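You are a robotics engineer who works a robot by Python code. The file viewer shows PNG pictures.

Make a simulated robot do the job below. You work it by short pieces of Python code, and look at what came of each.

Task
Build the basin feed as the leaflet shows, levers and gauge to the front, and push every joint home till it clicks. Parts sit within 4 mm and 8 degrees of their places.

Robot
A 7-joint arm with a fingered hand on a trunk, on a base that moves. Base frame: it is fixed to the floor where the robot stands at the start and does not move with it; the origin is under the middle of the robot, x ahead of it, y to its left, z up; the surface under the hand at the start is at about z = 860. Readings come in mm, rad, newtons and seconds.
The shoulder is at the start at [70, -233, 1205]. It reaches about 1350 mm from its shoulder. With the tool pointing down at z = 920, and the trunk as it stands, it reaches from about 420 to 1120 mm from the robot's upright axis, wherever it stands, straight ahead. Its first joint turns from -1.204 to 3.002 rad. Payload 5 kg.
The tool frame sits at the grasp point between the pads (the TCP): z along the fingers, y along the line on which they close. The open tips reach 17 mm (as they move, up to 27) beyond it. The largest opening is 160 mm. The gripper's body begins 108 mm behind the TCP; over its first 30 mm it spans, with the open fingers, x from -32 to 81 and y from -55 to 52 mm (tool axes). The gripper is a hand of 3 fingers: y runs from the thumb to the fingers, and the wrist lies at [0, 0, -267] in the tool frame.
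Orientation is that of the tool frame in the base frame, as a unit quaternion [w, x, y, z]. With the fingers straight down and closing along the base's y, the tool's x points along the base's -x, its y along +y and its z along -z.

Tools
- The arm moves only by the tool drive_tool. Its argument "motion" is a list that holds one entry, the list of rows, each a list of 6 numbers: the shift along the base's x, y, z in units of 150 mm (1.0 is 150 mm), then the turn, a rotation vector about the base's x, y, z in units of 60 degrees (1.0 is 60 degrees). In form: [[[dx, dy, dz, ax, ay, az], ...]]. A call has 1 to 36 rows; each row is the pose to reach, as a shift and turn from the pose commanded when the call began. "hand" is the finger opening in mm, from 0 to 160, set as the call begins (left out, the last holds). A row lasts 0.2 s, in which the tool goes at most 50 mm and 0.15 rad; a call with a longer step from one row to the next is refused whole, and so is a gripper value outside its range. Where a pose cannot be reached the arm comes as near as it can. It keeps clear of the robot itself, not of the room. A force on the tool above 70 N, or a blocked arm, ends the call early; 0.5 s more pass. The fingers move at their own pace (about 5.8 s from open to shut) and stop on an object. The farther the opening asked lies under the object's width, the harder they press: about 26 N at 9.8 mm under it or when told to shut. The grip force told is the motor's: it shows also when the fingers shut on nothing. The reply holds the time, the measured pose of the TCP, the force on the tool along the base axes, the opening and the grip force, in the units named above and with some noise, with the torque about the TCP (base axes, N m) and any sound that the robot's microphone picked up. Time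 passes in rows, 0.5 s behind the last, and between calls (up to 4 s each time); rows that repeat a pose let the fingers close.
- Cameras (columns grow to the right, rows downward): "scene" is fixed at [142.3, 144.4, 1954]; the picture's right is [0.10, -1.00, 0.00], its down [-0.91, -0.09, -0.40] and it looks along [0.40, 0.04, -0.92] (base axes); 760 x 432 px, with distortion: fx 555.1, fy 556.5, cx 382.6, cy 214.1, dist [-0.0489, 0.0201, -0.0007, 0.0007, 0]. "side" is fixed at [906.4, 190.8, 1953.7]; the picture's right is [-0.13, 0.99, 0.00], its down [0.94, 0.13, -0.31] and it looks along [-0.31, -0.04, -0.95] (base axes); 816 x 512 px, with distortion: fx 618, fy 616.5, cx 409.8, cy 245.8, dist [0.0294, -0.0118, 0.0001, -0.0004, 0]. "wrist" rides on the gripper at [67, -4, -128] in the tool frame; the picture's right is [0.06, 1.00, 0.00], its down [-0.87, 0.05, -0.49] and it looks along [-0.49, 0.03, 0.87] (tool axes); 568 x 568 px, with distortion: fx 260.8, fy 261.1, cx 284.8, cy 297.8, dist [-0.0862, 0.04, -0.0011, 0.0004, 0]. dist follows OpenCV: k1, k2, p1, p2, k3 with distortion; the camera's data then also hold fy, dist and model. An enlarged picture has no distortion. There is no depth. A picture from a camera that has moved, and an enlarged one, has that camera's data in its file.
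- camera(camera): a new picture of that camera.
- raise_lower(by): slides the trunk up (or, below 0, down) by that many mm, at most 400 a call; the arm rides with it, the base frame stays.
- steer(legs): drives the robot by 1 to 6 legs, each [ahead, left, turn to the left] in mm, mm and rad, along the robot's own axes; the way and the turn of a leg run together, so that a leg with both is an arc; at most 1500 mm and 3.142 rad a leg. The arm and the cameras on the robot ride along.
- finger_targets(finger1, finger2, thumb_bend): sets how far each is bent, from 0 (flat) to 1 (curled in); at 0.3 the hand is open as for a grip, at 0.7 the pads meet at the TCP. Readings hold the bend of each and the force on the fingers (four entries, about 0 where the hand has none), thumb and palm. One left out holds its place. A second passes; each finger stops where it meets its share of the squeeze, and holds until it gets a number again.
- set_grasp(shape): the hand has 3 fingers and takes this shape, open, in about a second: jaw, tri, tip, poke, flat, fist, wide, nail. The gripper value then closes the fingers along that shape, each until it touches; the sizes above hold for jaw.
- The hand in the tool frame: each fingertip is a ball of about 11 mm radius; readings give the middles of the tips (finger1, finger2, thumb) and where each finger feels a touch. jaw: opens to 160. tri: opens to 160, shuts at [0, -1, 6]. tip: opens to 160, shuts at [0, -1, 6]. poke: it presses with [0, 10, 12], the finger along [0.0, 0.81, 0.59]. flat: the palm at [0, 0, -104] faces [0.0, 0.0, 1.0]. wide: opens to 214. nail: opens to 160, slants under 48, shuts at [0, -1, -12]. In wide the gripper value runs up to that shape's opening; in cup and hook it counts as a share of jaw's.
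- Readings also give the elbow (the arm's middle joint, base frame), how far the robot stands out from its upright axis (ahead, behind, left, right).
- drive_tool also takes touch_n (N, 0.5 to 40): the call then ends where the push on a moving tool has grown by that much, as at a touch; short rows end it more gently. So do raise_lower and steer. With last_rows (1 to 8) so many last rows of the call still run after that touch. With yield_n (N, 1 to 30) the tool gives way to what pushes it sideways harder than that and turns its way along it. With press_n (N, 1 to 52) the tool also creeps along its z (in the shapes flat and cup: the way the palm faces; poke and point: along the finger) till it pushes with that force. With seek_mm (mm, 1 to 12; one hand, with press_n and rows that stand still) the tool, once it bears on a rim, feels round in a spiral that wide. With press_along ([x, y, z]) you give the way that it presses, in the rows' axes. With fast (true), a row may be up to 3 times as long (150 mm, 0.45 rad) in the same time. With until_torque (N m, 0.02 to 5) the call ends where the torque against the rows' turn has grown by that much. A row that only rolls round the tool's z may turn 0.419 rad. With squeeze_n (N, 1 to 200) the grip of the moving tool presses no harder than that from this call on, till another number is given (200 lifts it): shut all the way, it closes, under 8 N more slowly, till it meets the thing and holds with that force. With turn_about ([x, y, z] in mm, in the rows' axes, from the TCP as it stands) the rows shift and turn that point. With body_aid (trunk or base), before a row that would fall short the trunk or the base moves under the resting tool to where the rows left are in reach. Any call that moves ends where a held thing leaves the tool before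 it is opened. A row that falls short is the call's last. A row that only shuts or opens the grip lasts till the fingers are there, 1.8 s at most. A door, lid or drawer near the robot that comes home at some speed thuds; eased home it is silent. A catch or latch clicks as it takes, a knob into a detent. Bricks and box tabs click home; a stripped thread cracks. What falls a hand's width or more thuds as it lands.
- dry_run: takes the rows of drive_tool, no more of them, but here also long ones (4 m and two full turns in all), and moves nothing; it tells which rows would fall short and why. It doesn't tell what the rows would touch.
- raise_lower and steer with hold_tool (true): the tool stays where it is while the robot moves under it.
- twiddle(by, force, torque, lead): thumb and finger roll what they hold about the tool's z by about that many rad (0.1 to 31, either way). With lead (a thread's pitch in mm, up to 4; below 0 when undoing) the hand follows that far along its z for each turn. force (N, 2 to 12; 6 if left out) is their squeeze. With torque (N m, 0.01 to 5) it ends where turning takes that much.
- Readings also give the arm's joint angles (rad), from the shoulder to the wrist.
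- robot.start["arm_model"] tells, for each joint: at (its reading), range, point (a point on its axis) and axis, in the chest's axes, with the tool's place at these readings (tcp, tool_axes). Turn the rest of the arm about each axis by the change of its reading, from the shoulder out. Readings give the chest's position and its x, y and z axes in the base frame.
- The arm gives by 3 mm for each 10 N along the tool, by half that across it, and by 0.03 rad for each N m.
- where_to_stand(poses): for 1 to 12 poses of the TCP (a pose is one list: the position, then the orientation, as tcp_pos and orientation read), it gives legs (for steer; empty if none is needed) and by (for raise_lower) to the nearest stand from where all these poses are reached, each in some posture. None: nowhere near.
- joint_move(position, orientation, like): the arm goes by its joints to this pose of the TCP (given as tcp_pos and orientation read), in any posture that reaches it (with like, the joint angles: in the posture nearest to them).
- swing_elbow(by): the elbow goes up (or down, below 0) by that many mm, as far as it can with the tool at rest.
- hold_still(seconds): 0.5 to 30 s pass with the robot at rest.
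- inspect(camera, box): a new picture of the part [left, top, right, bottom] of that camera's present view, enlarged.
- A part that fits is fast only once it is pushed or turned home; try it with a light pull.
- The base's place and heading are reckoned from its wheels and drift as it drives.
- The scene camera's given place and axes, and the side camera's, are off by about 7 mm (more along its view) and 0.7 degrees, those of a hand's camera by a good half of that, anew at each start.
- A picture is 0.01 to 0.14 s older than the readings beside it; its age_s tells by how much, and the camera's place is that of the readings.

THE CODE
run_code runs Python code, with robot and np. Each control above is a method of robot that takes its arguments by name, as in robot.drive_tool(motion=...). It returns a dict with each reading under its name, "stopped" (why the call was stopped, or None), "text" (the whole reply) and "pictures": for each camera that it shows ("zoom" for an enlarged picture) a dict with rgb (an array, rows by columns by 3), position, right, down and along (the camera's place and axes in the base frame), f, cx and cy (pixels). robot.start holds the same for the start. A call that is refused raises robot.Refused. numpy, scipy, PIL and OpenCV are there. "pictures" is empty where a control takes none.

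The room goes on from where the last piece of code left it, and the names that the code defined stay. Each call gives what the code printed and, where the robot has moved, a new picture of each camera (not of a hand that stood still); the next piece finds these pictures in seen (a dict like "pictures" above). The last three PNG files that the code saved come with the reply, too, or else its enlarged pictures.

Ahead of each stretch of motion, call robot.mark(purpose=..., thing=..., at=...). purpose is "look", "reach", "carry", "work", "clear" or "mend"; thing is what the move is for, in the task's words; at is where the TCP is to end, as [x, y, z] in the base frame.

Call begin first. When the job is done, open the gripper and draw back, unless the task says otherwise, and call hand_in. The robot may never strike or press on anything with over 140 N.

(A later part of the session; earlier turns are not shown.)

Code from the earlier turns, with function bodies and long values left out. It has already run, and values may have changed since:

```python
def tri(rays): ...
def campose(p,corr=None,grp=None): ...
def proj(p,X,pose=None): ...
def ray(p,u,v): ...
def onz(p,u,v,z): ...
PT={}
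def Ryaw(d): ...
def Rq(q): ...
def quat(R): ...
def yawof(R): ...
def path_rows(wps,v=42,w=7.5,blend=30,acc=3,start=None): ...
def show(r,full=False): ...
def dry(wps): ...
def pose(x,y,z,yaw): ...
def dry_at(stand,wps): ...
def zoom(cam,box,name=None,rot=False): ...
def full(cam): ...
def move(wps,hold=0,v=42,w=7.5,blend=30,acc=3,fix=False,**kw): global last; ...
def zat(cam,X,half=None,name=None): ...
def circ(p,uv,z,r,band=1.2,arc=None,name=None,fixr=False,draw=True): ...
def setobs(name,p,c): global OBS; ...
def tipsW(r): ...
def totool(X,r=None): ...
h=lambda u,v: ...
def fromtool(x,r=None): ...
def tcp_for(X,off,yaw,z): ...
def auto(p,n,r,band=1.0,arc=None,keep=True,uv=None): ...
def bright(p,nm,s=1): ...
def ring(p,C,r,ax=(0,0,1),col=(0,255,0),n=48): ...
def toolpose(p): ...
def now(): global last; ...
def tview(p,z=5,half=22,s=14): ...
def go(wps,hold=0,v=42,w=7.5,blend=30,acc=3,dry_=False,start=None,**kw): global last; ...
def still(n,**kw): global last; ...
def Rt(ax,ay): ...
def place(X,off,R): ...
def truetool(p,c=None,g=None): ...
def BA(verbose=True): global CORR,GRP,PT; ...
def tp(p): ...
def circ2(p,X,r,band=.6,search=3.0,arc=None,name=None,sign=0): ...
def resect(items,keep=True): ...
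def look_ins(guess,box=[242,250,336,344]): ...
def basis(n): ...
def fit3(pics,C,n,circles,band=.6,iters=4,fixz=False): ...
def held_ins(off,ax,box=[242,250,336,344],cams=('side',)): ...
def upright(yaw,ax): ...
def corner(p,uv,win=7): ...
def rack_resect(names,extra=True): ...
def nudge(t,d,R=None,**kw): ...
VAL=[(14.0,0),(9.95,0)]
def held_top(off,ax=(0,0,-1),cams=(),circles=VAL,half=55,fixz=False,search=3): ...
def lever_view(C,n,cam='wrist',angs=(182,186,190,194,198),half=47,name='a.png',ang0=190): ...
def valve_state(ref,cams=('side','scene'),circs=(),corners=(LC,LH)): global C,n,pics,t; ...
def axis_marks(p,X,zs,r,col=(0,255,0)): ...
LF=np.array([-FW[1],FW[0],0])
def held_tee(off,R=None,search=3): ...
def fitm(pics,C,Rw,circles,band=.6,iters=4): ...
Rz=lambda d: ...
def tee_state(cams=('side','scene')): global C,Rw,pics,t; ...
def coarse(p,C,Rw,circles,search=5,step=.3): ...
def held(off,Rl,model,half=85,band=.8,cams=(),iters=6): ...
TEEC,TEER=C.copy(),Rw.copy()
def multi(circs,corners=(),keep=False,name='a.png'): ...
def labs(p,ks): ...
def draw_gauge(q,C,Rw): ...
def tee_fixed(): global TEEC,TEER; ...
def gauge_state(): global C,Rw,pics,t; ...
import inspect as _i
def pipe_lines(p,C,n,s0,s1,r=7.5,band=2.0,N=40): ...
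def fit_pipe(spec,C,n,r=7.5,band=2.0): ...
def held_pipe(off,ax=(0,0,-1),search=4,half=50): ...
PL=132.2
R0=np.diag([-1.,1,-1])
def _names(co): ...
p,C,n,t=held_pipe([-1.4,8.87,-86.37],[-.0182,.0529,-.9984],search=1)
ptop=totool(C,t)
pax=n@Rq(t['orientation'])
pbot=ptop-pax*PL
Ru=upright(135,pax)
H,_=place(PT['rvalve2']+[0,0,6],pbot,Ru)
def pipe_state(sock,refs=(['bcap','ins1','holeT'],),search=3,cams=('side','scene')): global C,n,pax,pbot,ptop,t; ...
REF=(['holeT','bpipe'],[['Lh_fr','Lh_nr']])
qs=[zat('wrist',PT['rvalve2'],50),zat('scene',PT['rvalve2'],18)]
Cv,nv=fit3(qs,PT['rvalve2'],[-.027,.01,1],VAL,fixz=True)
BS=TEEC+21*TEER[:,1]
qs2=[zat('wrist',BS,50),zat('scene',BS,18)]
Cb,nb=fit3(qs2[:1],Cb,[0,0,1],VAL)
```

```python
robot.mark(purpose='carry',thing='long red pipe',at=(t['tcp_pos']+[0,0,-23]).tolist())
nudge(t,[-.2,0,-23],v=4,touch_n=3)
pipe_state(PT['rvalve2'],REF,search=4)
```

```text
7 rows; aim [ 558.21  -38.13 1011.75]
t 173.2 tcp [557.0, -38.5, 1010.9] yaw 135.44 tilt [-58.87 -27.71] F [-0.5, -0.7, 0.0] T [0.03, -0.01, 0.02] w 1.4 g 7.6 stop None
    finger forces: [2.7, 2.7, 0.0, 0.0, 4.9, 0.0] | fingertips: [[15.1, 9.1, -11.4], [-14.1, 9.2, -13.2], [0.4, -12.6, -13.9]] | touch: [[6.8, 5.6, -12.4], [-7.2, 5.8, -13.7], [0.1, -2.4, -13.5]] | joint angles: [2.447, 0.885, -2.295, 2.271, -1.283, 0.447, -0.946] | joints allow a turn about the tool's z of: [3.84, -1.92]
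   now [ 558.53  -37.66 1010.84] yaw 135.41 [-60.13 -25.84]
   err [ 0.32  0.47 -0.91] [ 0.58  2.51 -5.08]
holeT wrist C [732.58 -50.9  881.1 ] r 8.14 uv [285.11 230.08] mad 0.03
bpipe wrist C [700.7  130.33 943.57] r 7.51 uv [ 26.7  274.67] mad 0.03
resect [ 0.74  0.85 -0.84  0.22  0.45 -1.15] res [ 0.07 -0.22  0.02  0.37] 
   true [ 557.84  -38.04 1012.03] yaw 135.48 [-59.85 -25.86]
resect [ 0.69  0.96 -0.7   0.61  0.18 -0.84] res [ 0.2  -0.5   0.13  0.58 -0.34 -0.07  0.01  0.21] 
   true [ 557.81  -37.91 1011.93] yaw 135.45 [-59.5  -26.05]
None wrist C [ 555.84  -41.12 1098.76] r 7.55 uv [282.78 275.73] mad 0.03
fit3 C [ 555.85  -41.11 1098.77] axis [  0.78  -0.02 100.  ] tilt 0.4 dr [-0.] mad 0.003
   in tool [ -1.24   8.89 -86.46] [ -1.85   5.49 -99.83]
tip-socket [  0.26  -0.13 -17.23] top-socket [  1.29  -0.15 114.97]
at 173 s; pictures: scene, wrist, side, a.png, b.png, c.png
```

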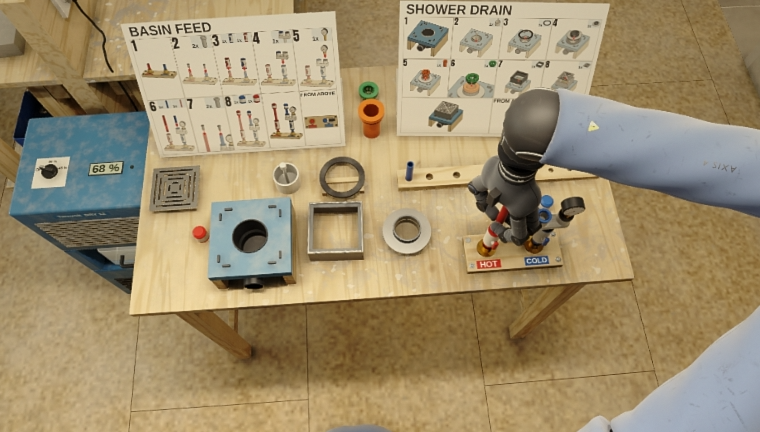

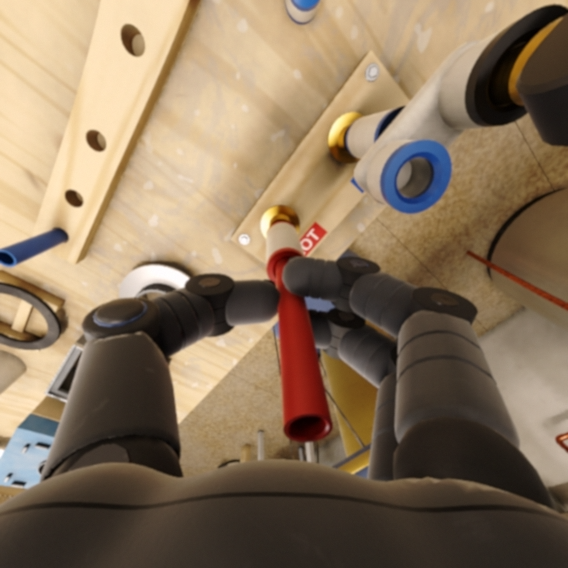

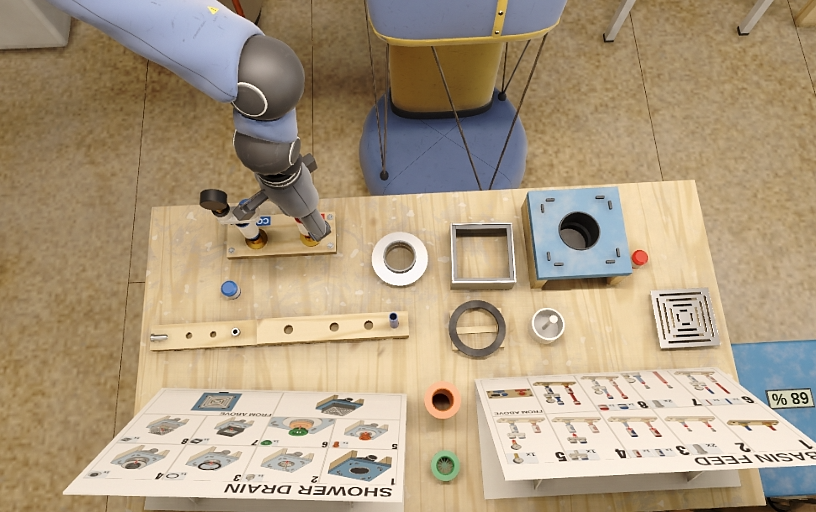

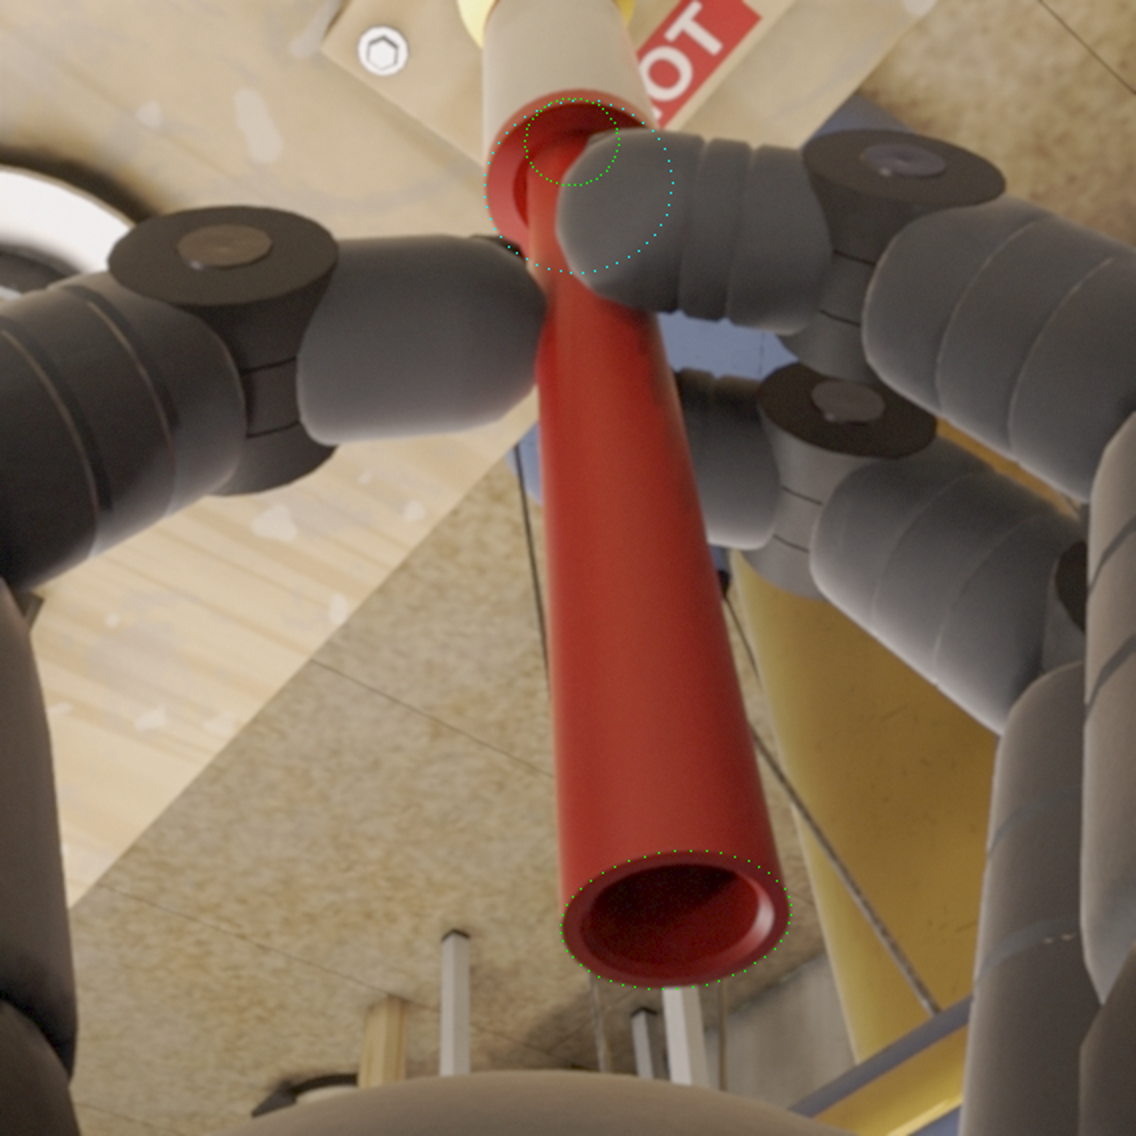

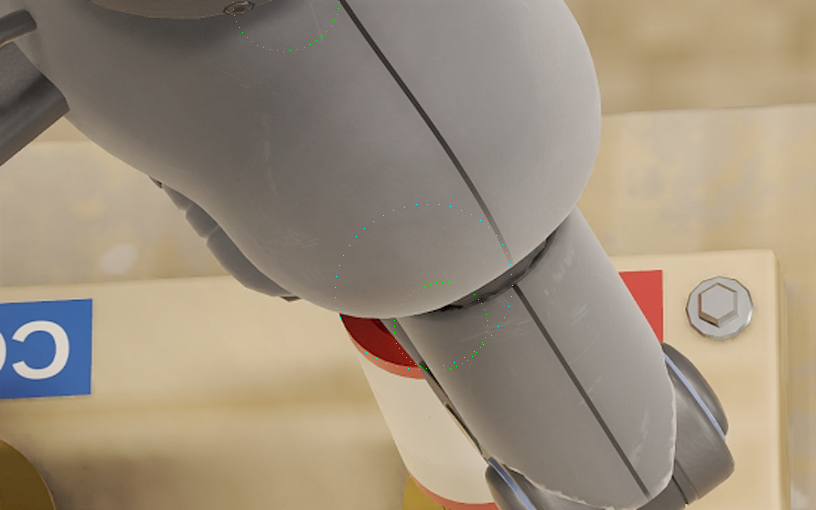

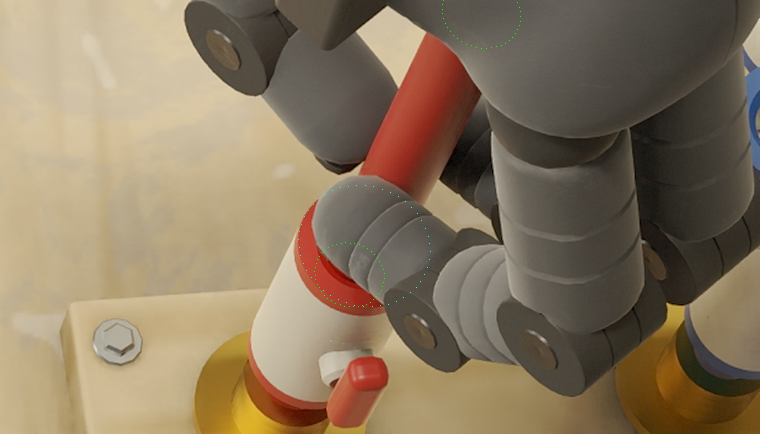

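```python
Rp=Ryaw(135.4)
xy=(PT['hot']-Rp@np.array([0,4.8,0]))[:2]+[-.8,0]
robot.mark(purpose='work',thing='long red pipe',at=[xy[0],xy[1],986.])
r=go([(np.r_[xy,999.],Rp),(np.r_[xy,975.],Rp)],v=2.8,w=1.5,blend=3,acc=2,start=t,hand=32,touch_n=30)
print(r['text'][:600])
t=multi(['holeT'],[['Lh_fr','Lh_nr']]) if False else now()
ps=[zoom('wrist',[165,230,405,470])]+[zat(c,PT['rvalve2']+[0,0,35],30) for c in ('side','scene')]
for q,nm in zip(ps,'abc'):
    ring(q,PT['rvalve2'],14,col=(0,255,255));bright(q,nm+'.png',2 if nm=='a' else 1)
```

```text
15 rows; aim [558.61 -37.96 975.  ]
t 176.6 tcp [557.9, -38.1, 981.5] yaw 135.33 tilt [ 1.42 -7.07] F [0.6, 0.7, 18.1] T [0.0, 0.07, 0.0] w 32.7 g 0.0 stop None
    finger forces: [0.1, 0.0, 0.1, 0.0, 0.1, 17.3] | fingertips: [[15.5, 27.9, -12.0], [-15.2, 26.7, -11.8], [-0.1, -27.9, -13.4]] | joint angles: [2.419, 0.911, -2.314, 2.313, -1.234, 0.332, -0.916] | joints allow a turn about the tool's z of: [3.84, -2.094] | heard: snap
   now [560.21 -38.48 981.01] yaw 135.47 [ 0.65 -5.88]
   err [ 1.61 -0.52  6.01] [-5.88 -0.65  1.15]
time: 176.6
tcp_pos: [557.9, -38.1, 981.5]
orientation: [0.003, 0.925, -0.38, 0.002]
ft_force: [0.6, 0.7, 18.1]
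torque: [0.0, 0.07, 0.0]
width: 32.7
grip_force: 0.0
shape: nail
bend: [0.67, 0.67, 0.52]
finger forces: [0.1, 0.0, 0.1, 0.0, 0.1, 17.3]
fingertips: [[15.5, 27.9, -12.0], [-15.2, 26.7, -11.8], [-0.1, -27.9, -13.4]]
joint angles: [2.419, 0.911, -2.314, 2.313, -1.234, 0.332, -0.916]
elbow: [393.1, -415.0, 1462.9]
joints allow a turn about the tool's z of: [3.84, -2.094]
trunk travel left (down, up): [-594.0, 346.0]
robot x, y, heading: [-51.4, 177.0, 0.174]
stands out: [643.0, 280.0, 2
   now [560.21 -38.48 981.01] yaw 135.47 [ 0.65 -5.88]
at 177 s; pictures: scene, wrist, side, a.png, b.png, c.png
```

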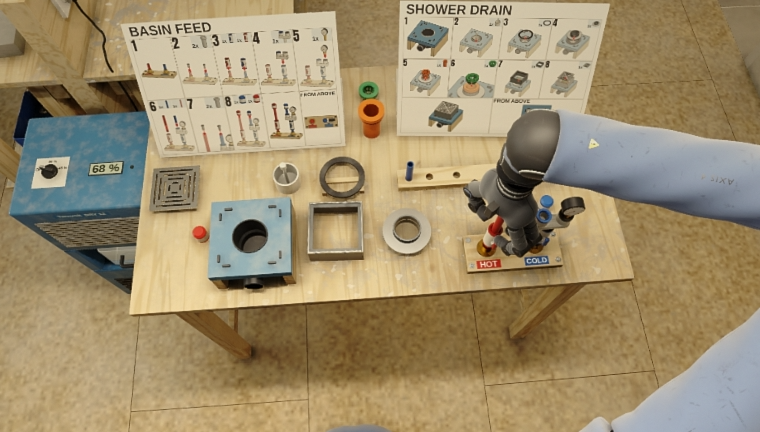

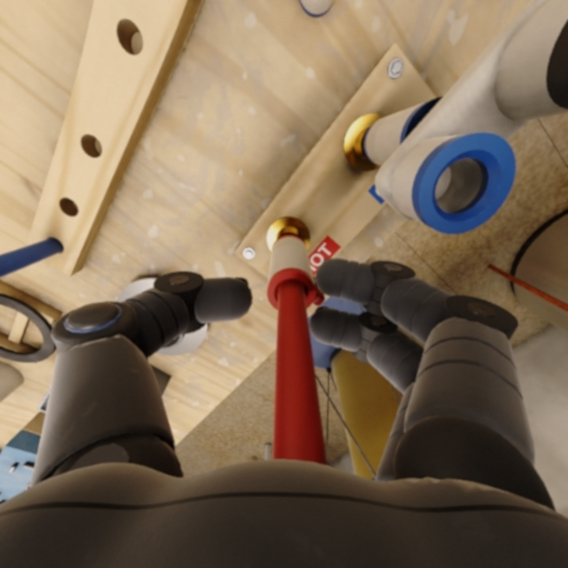

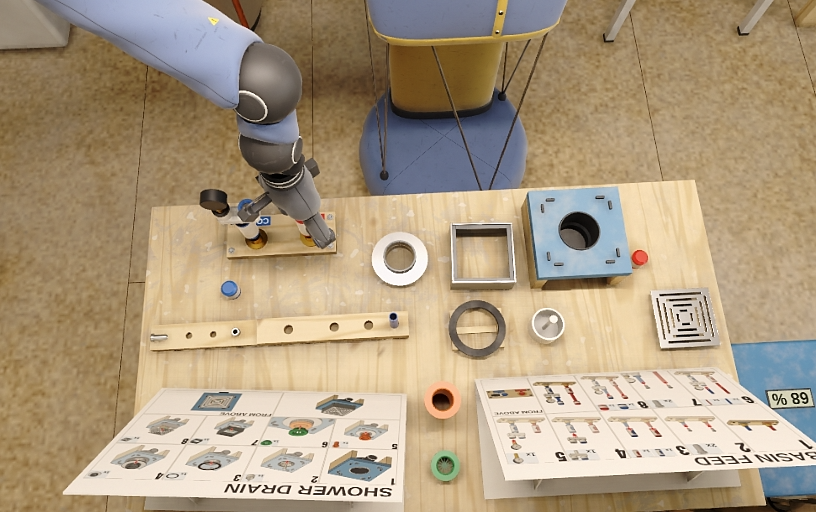

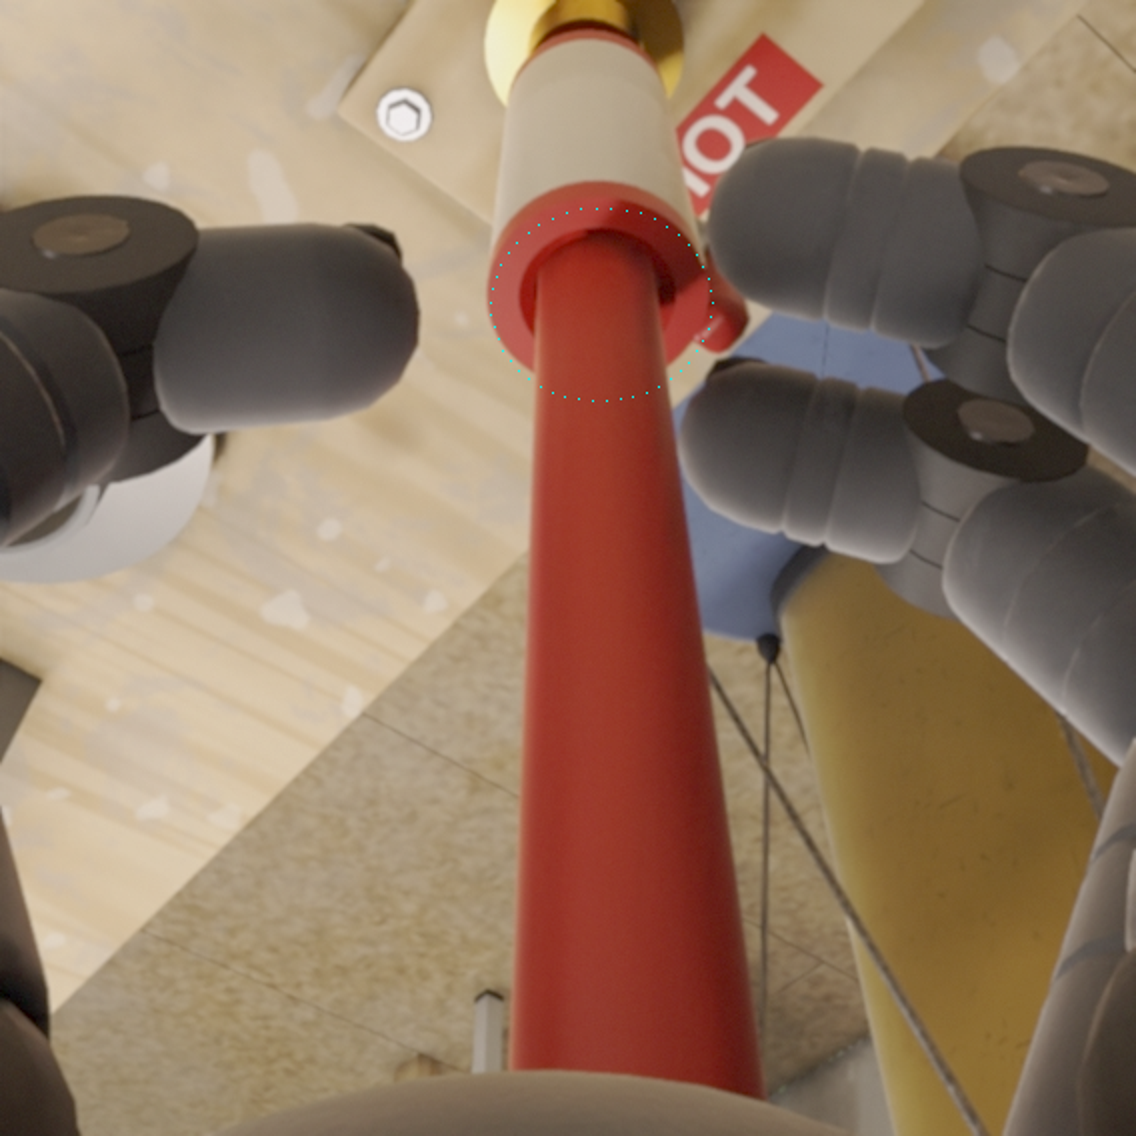

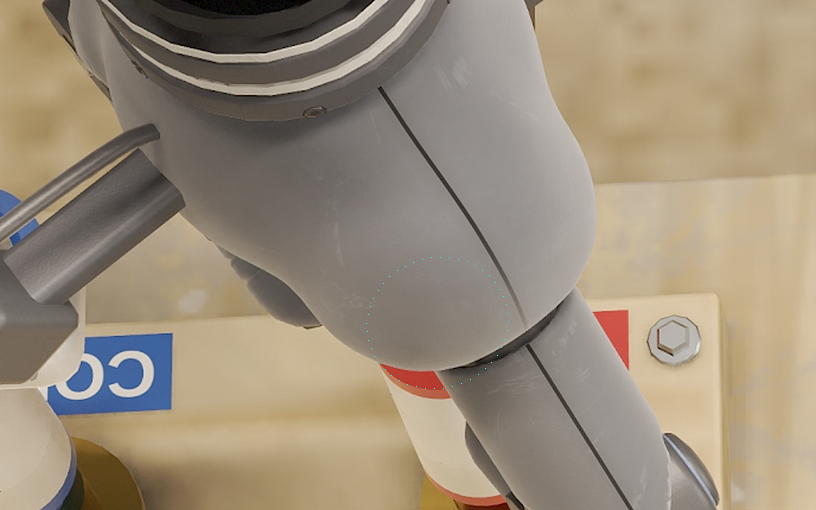

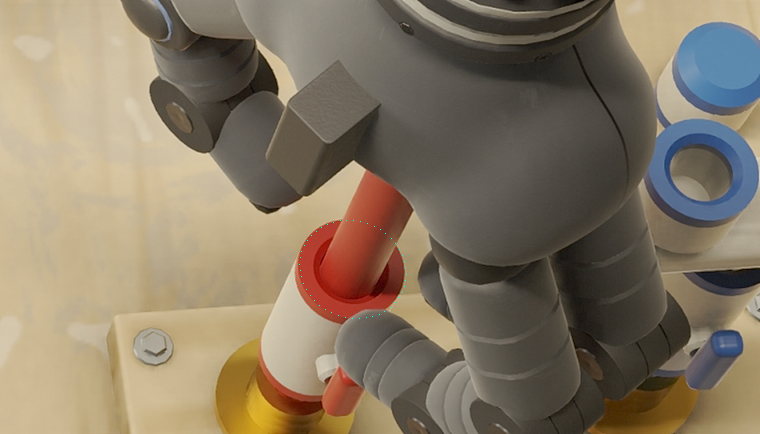

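```python
t=now()
st={'tcp_pos':t['tcp_pos']+[-1.2,0.3,-5.6],'orientation':t['orientation']}
R=Ryaw(100.05)
H,_=place(PT['bpipe'],[0,4.8,15],R)
wps=[(np.r_[st['tcp_pos'][:2]+[.5,0],1135],Rp),(np.r_[H[:2]+[-10,-12],1040],R),(H,R)]
go(wps,v=32,blend=35,dry_=True,start=st)
robot.mark(purpose='reach',thing='short blue pipe',at=place(PT['bpipe'],[0,4.8,-21],R)[0].tolist())
go(wps,v=32,blend=35,start=st,hand=28)
t=multi([('bpipe',{'arc':(0,200)}),'holeT'])
print(totool(PT['bpipe'],t))
def top_fixed(X,circles=[(7.5,0),(6.15,0)],search=6,cams=('side','scene'),half=16):
    qs=[zat(c,X,half) for c in cams]
    rs=[]
    for q in qs:
        Cq,_,uv=circ2(q,X,circles[0][0],.6,search);rs.append(ray(q,*proj(q,Cq)))
    Xc,e=tri(rs);print('tri',Xc,e)
    Xc,nn=fit3(qs,Xc,[0,0,1.],circles)
    for q,nm in zip(qs,'bc'): bright(q,nm+'.png',1)
    return Xc,nn
RT,rn=top_fixed(PT['hot']+[0,0,156]);print(RT-PT['hot'])
```

```text
now [560.21 -38.48 981.01] yaw 135.47 [ 0.65 -5.88]
17 every row is in reach
fingertips at the last pose, as now bent (base frame): [[680.0, 112.0, 970.0], [675.0, 142.0, 970.0], [731.0, 136.0, 971.0]]
17 rows; aim [705.03 132.33 958.57]
t 180.3 tcp [706.0, 130.8, 958.6] yaw 99.66 tilt [4.11 1.77] F [-2.0, -0.8, -0.1] T [0.02, -0.01, 0.01] w 27.7 g 0.0 stop None
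    finger forces: [0.1, 0.1, 0.0, 0.0, 0.0, 0.1] | fingertips: [[15.0, 24.7, -12.2], [-14.8, 24.0, -10.7], [0.2, -26.4, -13.0]] | joint angles: [2.173, 0.56, -2.192, 1.92, -1.145, 0.37, -0.283] | joints allow a turn about the tool's z of: [3.316, -2.793]
   now [704.92 131.72 957.54] yaw 99.80 [4.69 0.17]
   err [-0.12 -0.61 -1.02] [ 0.19 -4.69 -4.33]
bpipe wrist C [700.11 131.05 943.57] r 7.48 uv [286.77 284.41] mad 0.01
holeT wrist C [729.67 -51.79 881.1 ] r 7.95 uv [ 298.53 -580.1 ] mad 0.11
resect [ -0.21   0.33   0.04  -0.32   0.21 -13.45] res [ 0.27  0.06 -0.24 -0.02] 
   true [705.06 132.13 957.7 ] yaw 100.48 [10.87  2.  ]
[-0.24  4.95 14.08]
None side C [ 553.38  -46.27 1090.78] r 7.44 uv [369.03 230.73] mad 0.15
None scene C [ 553.39  -39.65 1090.78] r 7.56 uv [367.4  233.35] mad 0.03
tri [ 553.69  -42.81 1091.31] [array([ 0.21, -3.11,  0.75]), array([-0.21,  3.11, -0.75])]
fit3 C [ 553.93  -42.48 1091.44] axis [13.46 -0.33 99.09] tilt 7.7 dr [ 0.02  0.05  0.04 -0.14] mad 0.140
[ -2.11  -1.1  156.67]
at 180 s; pictures: scene, wrist, side, a.png, b.png, c.png
```

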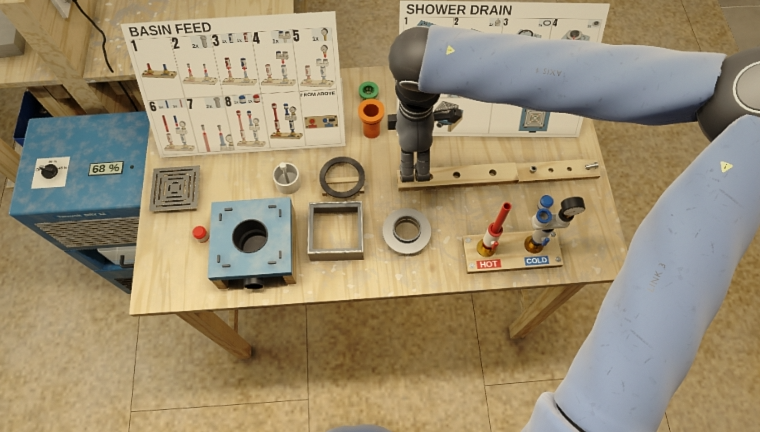

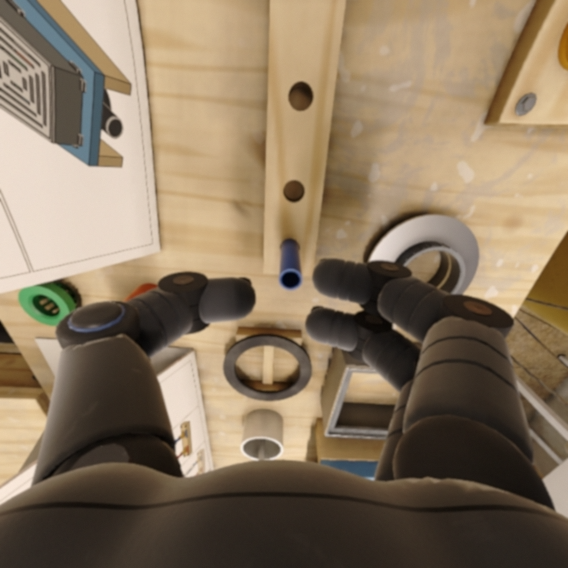

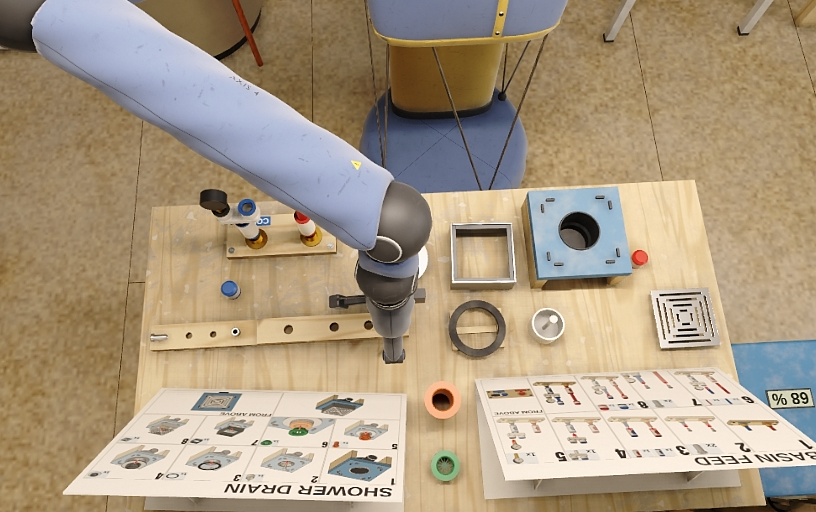

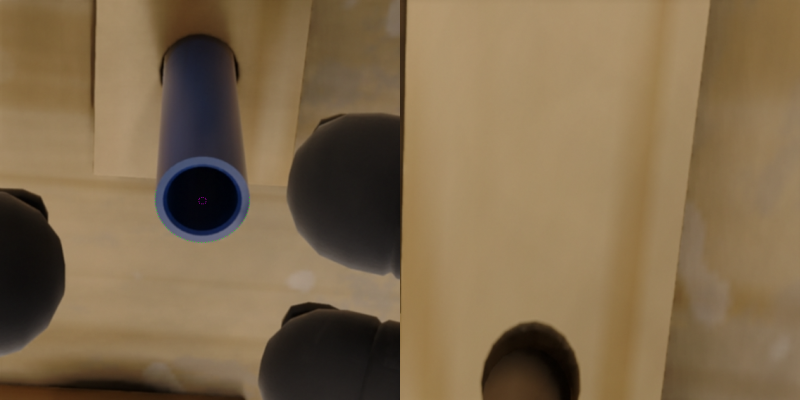

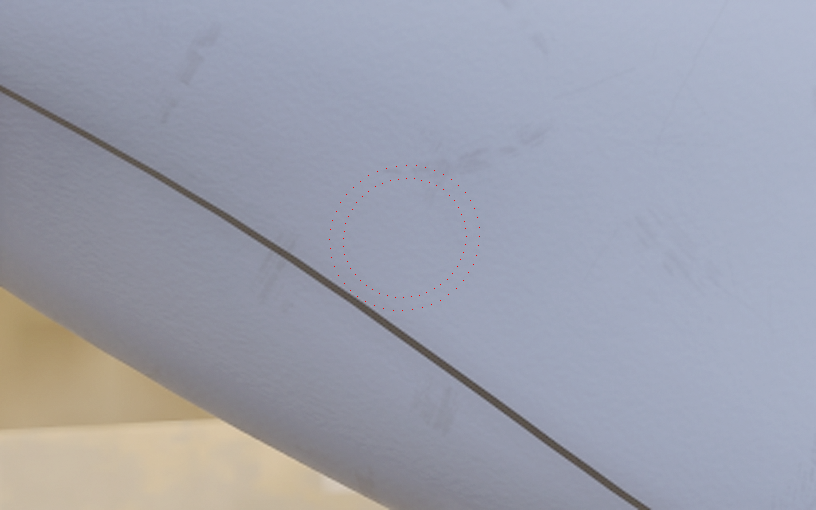

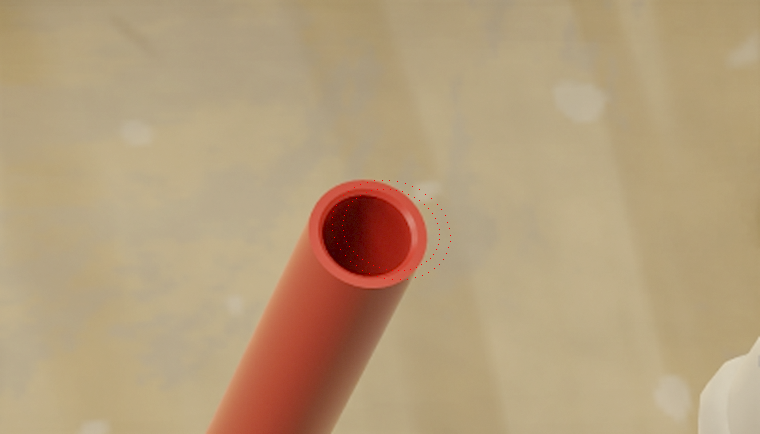

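```python
PT['holeR']=np.r_[PT['rpipe'][:2],881.1]
t=multi([('bpipe',{'arc':(0,200)}),'holeR'])
print(totool(PT['bpipe'],t))
Gp,_=place(PT['bpipe'],[0,4.8,-20.5],R)
go([(Gp+[.3,-.3,0],R)],v=10,start=t,hand=17,hold=1)
t=multi([('bpipe',{'arc':(0,200)}),'holeR'])
print(totool(PT['bpipe'],t))
p,C,n,t=held_pipe(totool(PT['bpipe'],t),search=1)
```

```text
bpipe wrist C [700.11 131.05 943.57] r 7.48 uv [286.77 284.42] mad 0.02
holeR wrist C [707.98  86.86 881.1 ] r 8.16 uv [282.25 285.19] mad 0.03
resect [-0.29  0.34 -0.23 -0.03  0.21  1.  ] res [-0.44  0.13  0.5  -0.1 ] 
   true [705.12 131.96 957.91] yaw 99.76 [4.03 0.05]
[-0.36  4.88 14.32]
8 rows; aim [705.33 132.03 923.07]
t 182.2 tcp [704.0, 131.6, 922.0] yaw 100.14 tilt [5.38 3.32] F [-0.5, 0.3, -0.4] T [0.0, -0.01, 0.01] w 17.8 g 0.1 stop None
    finger forces: [0.0, 0.0, 0.0, 0.1, 0.0, 0.0] | fingertips: [[14.8, 18.8, -12.2], [-15.1, 19.5, -11.4], [0.7, -21.3, -14.0]] | joint angles: [2.135, 0.557, -2.211, 1.923, -1.11, 0.328, -0.279] | joints allow a turn about the tool's z of: [3.316, -2.793]
   now [703.85 132.17 923.69] yaw 100.12 [3.13 3.6 ]
   err [-1.48  0.15  0.62] [ 3.6  -3.13  1.26]
bpipe wrist C [699.87 131.5  943.57] r 7.57 uv [287.48 283.98] mad 0.01
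holeR wrist C [707.73  87.   881.1 ] r 8.20 uv [284.3  289.85] mad 0.03
resect [-0.4  -0.09  0.23 -0.08  0.08  0.79] res [-0.28 -0.08  0.31  0.08] 
   true [704.21 132.31 923.45] yaw 100.09 [2.66 3.57]
[  0.06   3.93 -20.13]
None wrist C [700.27 131.51 943.57] r 7.56 uv [281.95 284.21] mad 0.02
fit3 C [700.43 130.94 944.51] axis [  0.77   0.18 100.  ] tilt 0.5 dr [-0.] mad 0.002
   in tool [  0.62   3.9  -21.07] [ -0.35  -1.12 -99.99]
at 182 s; pictures: scene, wrist, side, a.png
```

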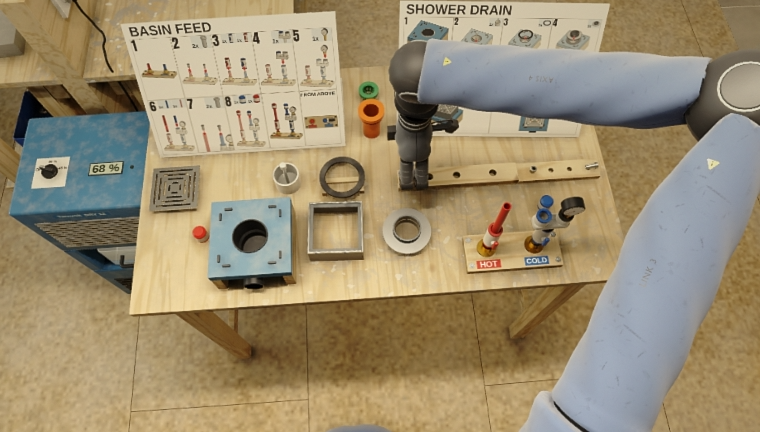

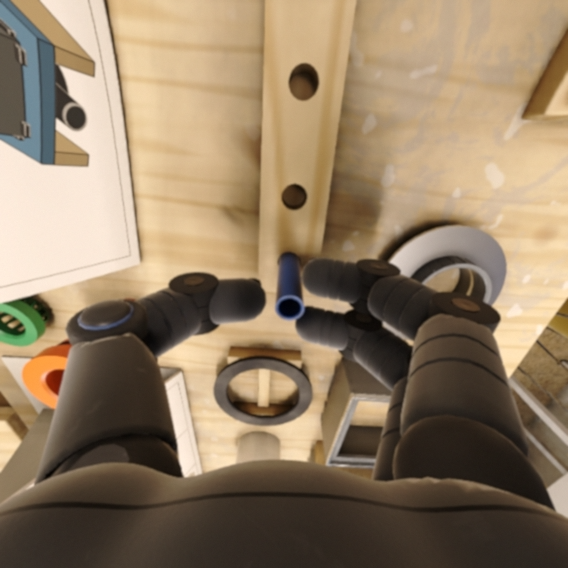

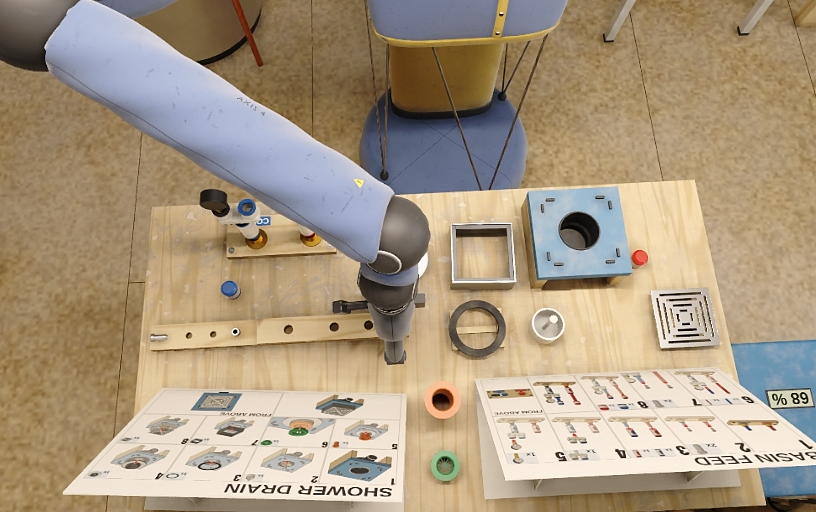

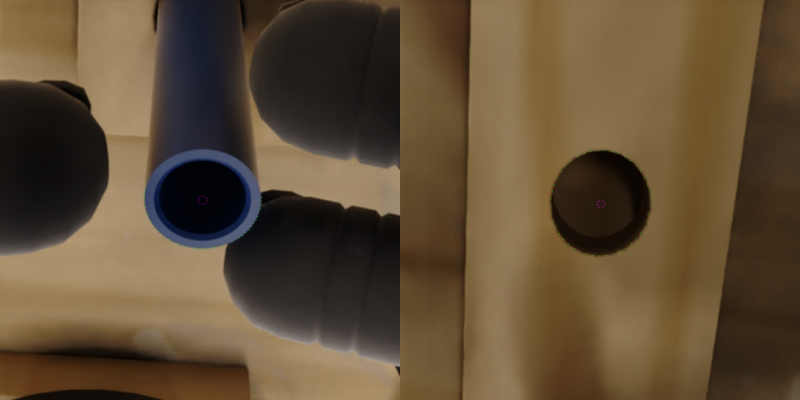

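```python
still(2,hand=0,squeeze_n=8)
p,C,n,t=held_pipe([0,4.8,-22],search=2)
bright(p,'a.png',2)
PL=80.;ptop=totool(C,t);pax=n@Rq(t['orientation']);pbot=ptop-pax*PL
PT['bsock']=np.r_[Cb[:2],1033.7]
print(pbot,totool(np.r_[PT['bpipe'][:2],866],t))
```

```text
t 183.9 tcp [704.0, 131.7, 922.1] yaw 100.07 tilt [5.39 3.32] F [-0.3, 0.4, 0.5] T [-0.04, 0.03, 0.0] w 1.3 g 8.1 stop None
    mean force: [-0.16, 0.01, -0.09] | finger forces: [2.5, 2.5, 0.0, 0.1, 4.5, 0.0] | fingertips: [[15.1, 8.4, -12.2], [-15.0, 7.6, -12.2], [-0.3, -13.0, -13.4]] | touch: [[7.1, 6.1, -11.8], [-6.6, 4.3, -12.0], [0.5, -2.7, -13.7]] | joint angles: [2.135, 0.557, -2.211, 1.923, -1.11, 0.328, -0.278] | joints allow a turn about the tool's z of: [3.316, -2.793]
   now [703.82 132.32 923.8 ] yaw 100.04 [2.88 3.79]
None wrist C [699.44 131.36 945.79] r 7.51 uv [281.17 283.1 ] mad 0.02
fit3 C [699.5  131.13 946.16] axis [-1.36 -0.06 99.99] tilt 0.8 dr [-0.] mad 0.004
   in tool [  0.34   4.38 -22.37] [ -0.51   1.   -99.99]
[ 0.75  3.58 57.62] [ 0.39  3.8  57.79]
at 184 s; pictures: scene, wrist, side, a.png
```

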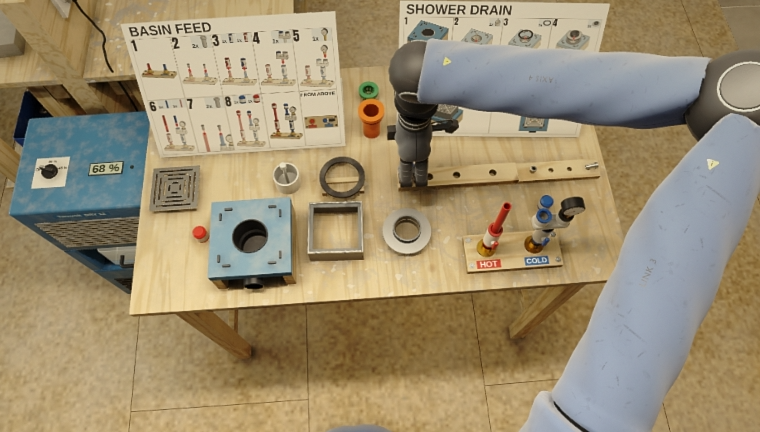

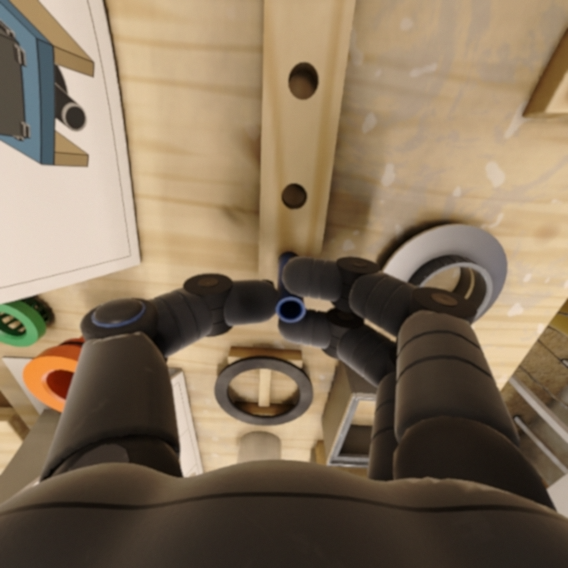

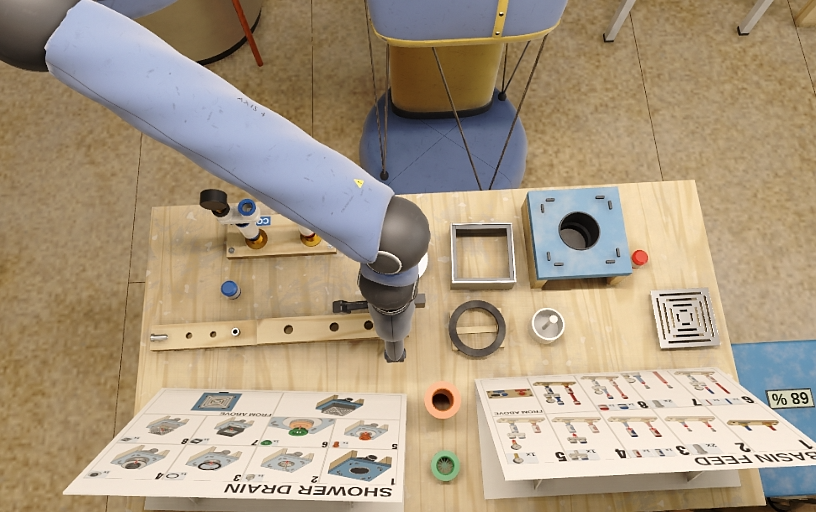

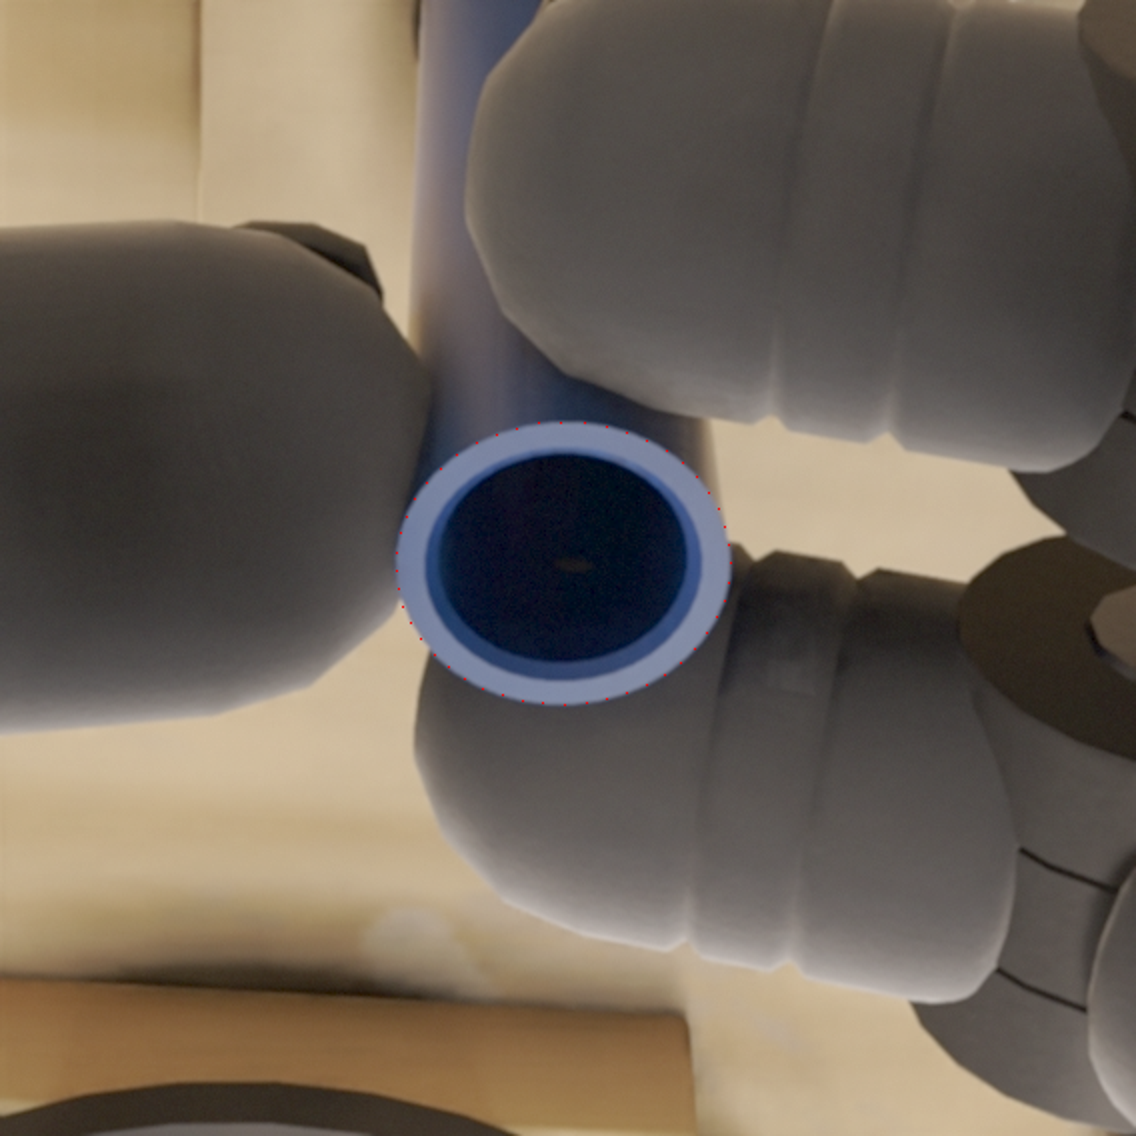

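```python
Rc=Rq(t['orientation']);Ru=upright(100.05,pax);assert abs(yawof(Ru)-100)<1 and np.allclose(R0,np.diag([-1,1,-1]))
H,_=place(PT['bsock']+[0,0,9],pbot,Ru)
p0=t['tcp_pos']
wps=[(p0+[0,0,60],Rc),(np.array([655,-70,1108.]),Ru),(H+[0,0,16],Ru),(H,Ru)]
go(wps,v=14,blend=35,dry_=True,start=t)
```

```text
32 every row is in reach
fingertips at the last pose, as now bent (base frame): [[567.0, -136.0, 1112.0], [563.0, -106.0, 1112.0], [587.0, -117.0, 1114.0]]
at 184 s; pictures: scene, wrist, side
```

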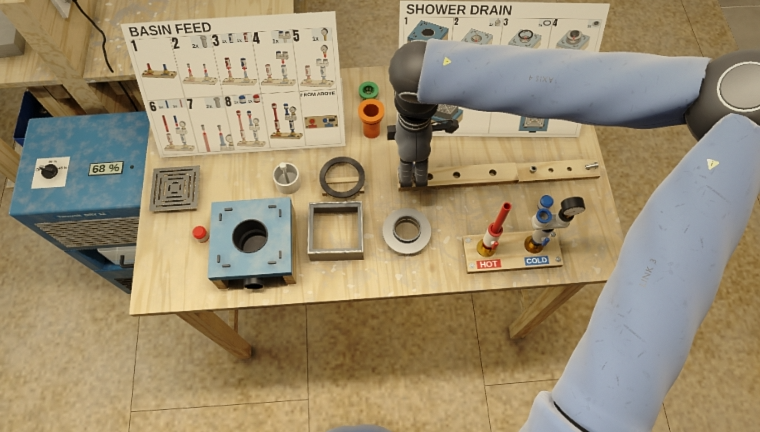

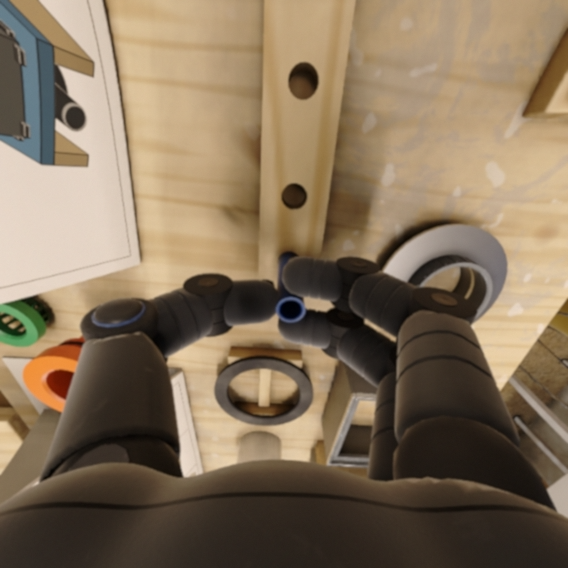

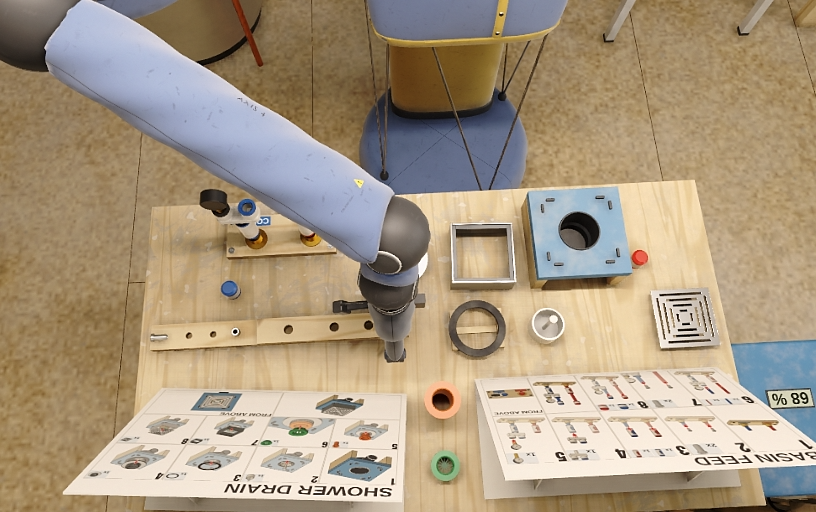

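```python
robot.mark(purpose='carry',thing='short blue pipe',at=(H-[0,0,22]).tolist())
go(wps,v=14,blend=35,start=t,hold=1)
REFB=(['bcap','ins1','holeT'],)
pipe_state(PT['bsock'],REFB,search=2)
```

```text
33 rows; aim [ 573.3  -118.57 1100.29]
t 191.0 tcp [573.3, -118.8, 1100.5] yaw 100.14 tilt [-11.27  -1.  ] F [0.0, -0.1, -1.5] T [0.0, 0.03, -0.01] w 0.0 g 7.9 stop None
    finger forces: [3.0, 2.8, 0.1, 0.1, 5.4, 0.0] | fingertips: [[15.1, 8.4, -12.2], [-15.0, 7.6, -12.2], [-0.3, -13.0, -13.4]] | touch: [[6.5, 5.9, -12.1], [-6.8, 5.4, -12.0], [0.4, -3.6, -13.3]] | joint angles: [2.658, 1.004, -2.347, 2.194, -1.452, 0.538, -0.567] | joints allow a turn about the tool's z of: [3.491, -2.443]
   now [ 573.28 -118.96 1099.81] yaw 100.12 [-12.31  -1.39]
   err [-0.02 -0.39 -0.48] [-4.6   1.55  1.23]
bcap wrist C [ 673.21 -168.02  891.62] r 10.03 uv [290.34 285.17] mad 0.02
ins1 wrist C [ 748.23 -139.88  889.72] r 4.22 uv [285.39 282.48] mad 0.02
holeT wrist C [732.63 -51.17 881.1 ] r 8.15 uv [286.85 290.14] mad 0.03
resect [ 0.03  0.15  0.12 -0.26  0.05  0.13] res [-0.03  0.23 -0.04 -0.21  0.09  0.01] 
   true [ 573.19 -118.76 1099.8 ] yaw 100.11 [-12.48  -1.16]
None wrist C [ 568.79 -120.3  1122.22] r 7.44 uv [287.08 279.9 ] mad 0.03
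fit3 C [ 568.72 -120.06 1121.84] axis [-1.96  0.58 99.98] tilt 1.2 dr [-0.] mad 0.003
   in tool [  0.48   4.91 -21.99] [ -1.02   3.07 -99.95]
tip-socket [ 0.99 -0.79  8.16] top-socket [-0.57 -0.32 88.14]
at 191 s; pictures: scene, wrist, side, a.png, b.png, c.png
```

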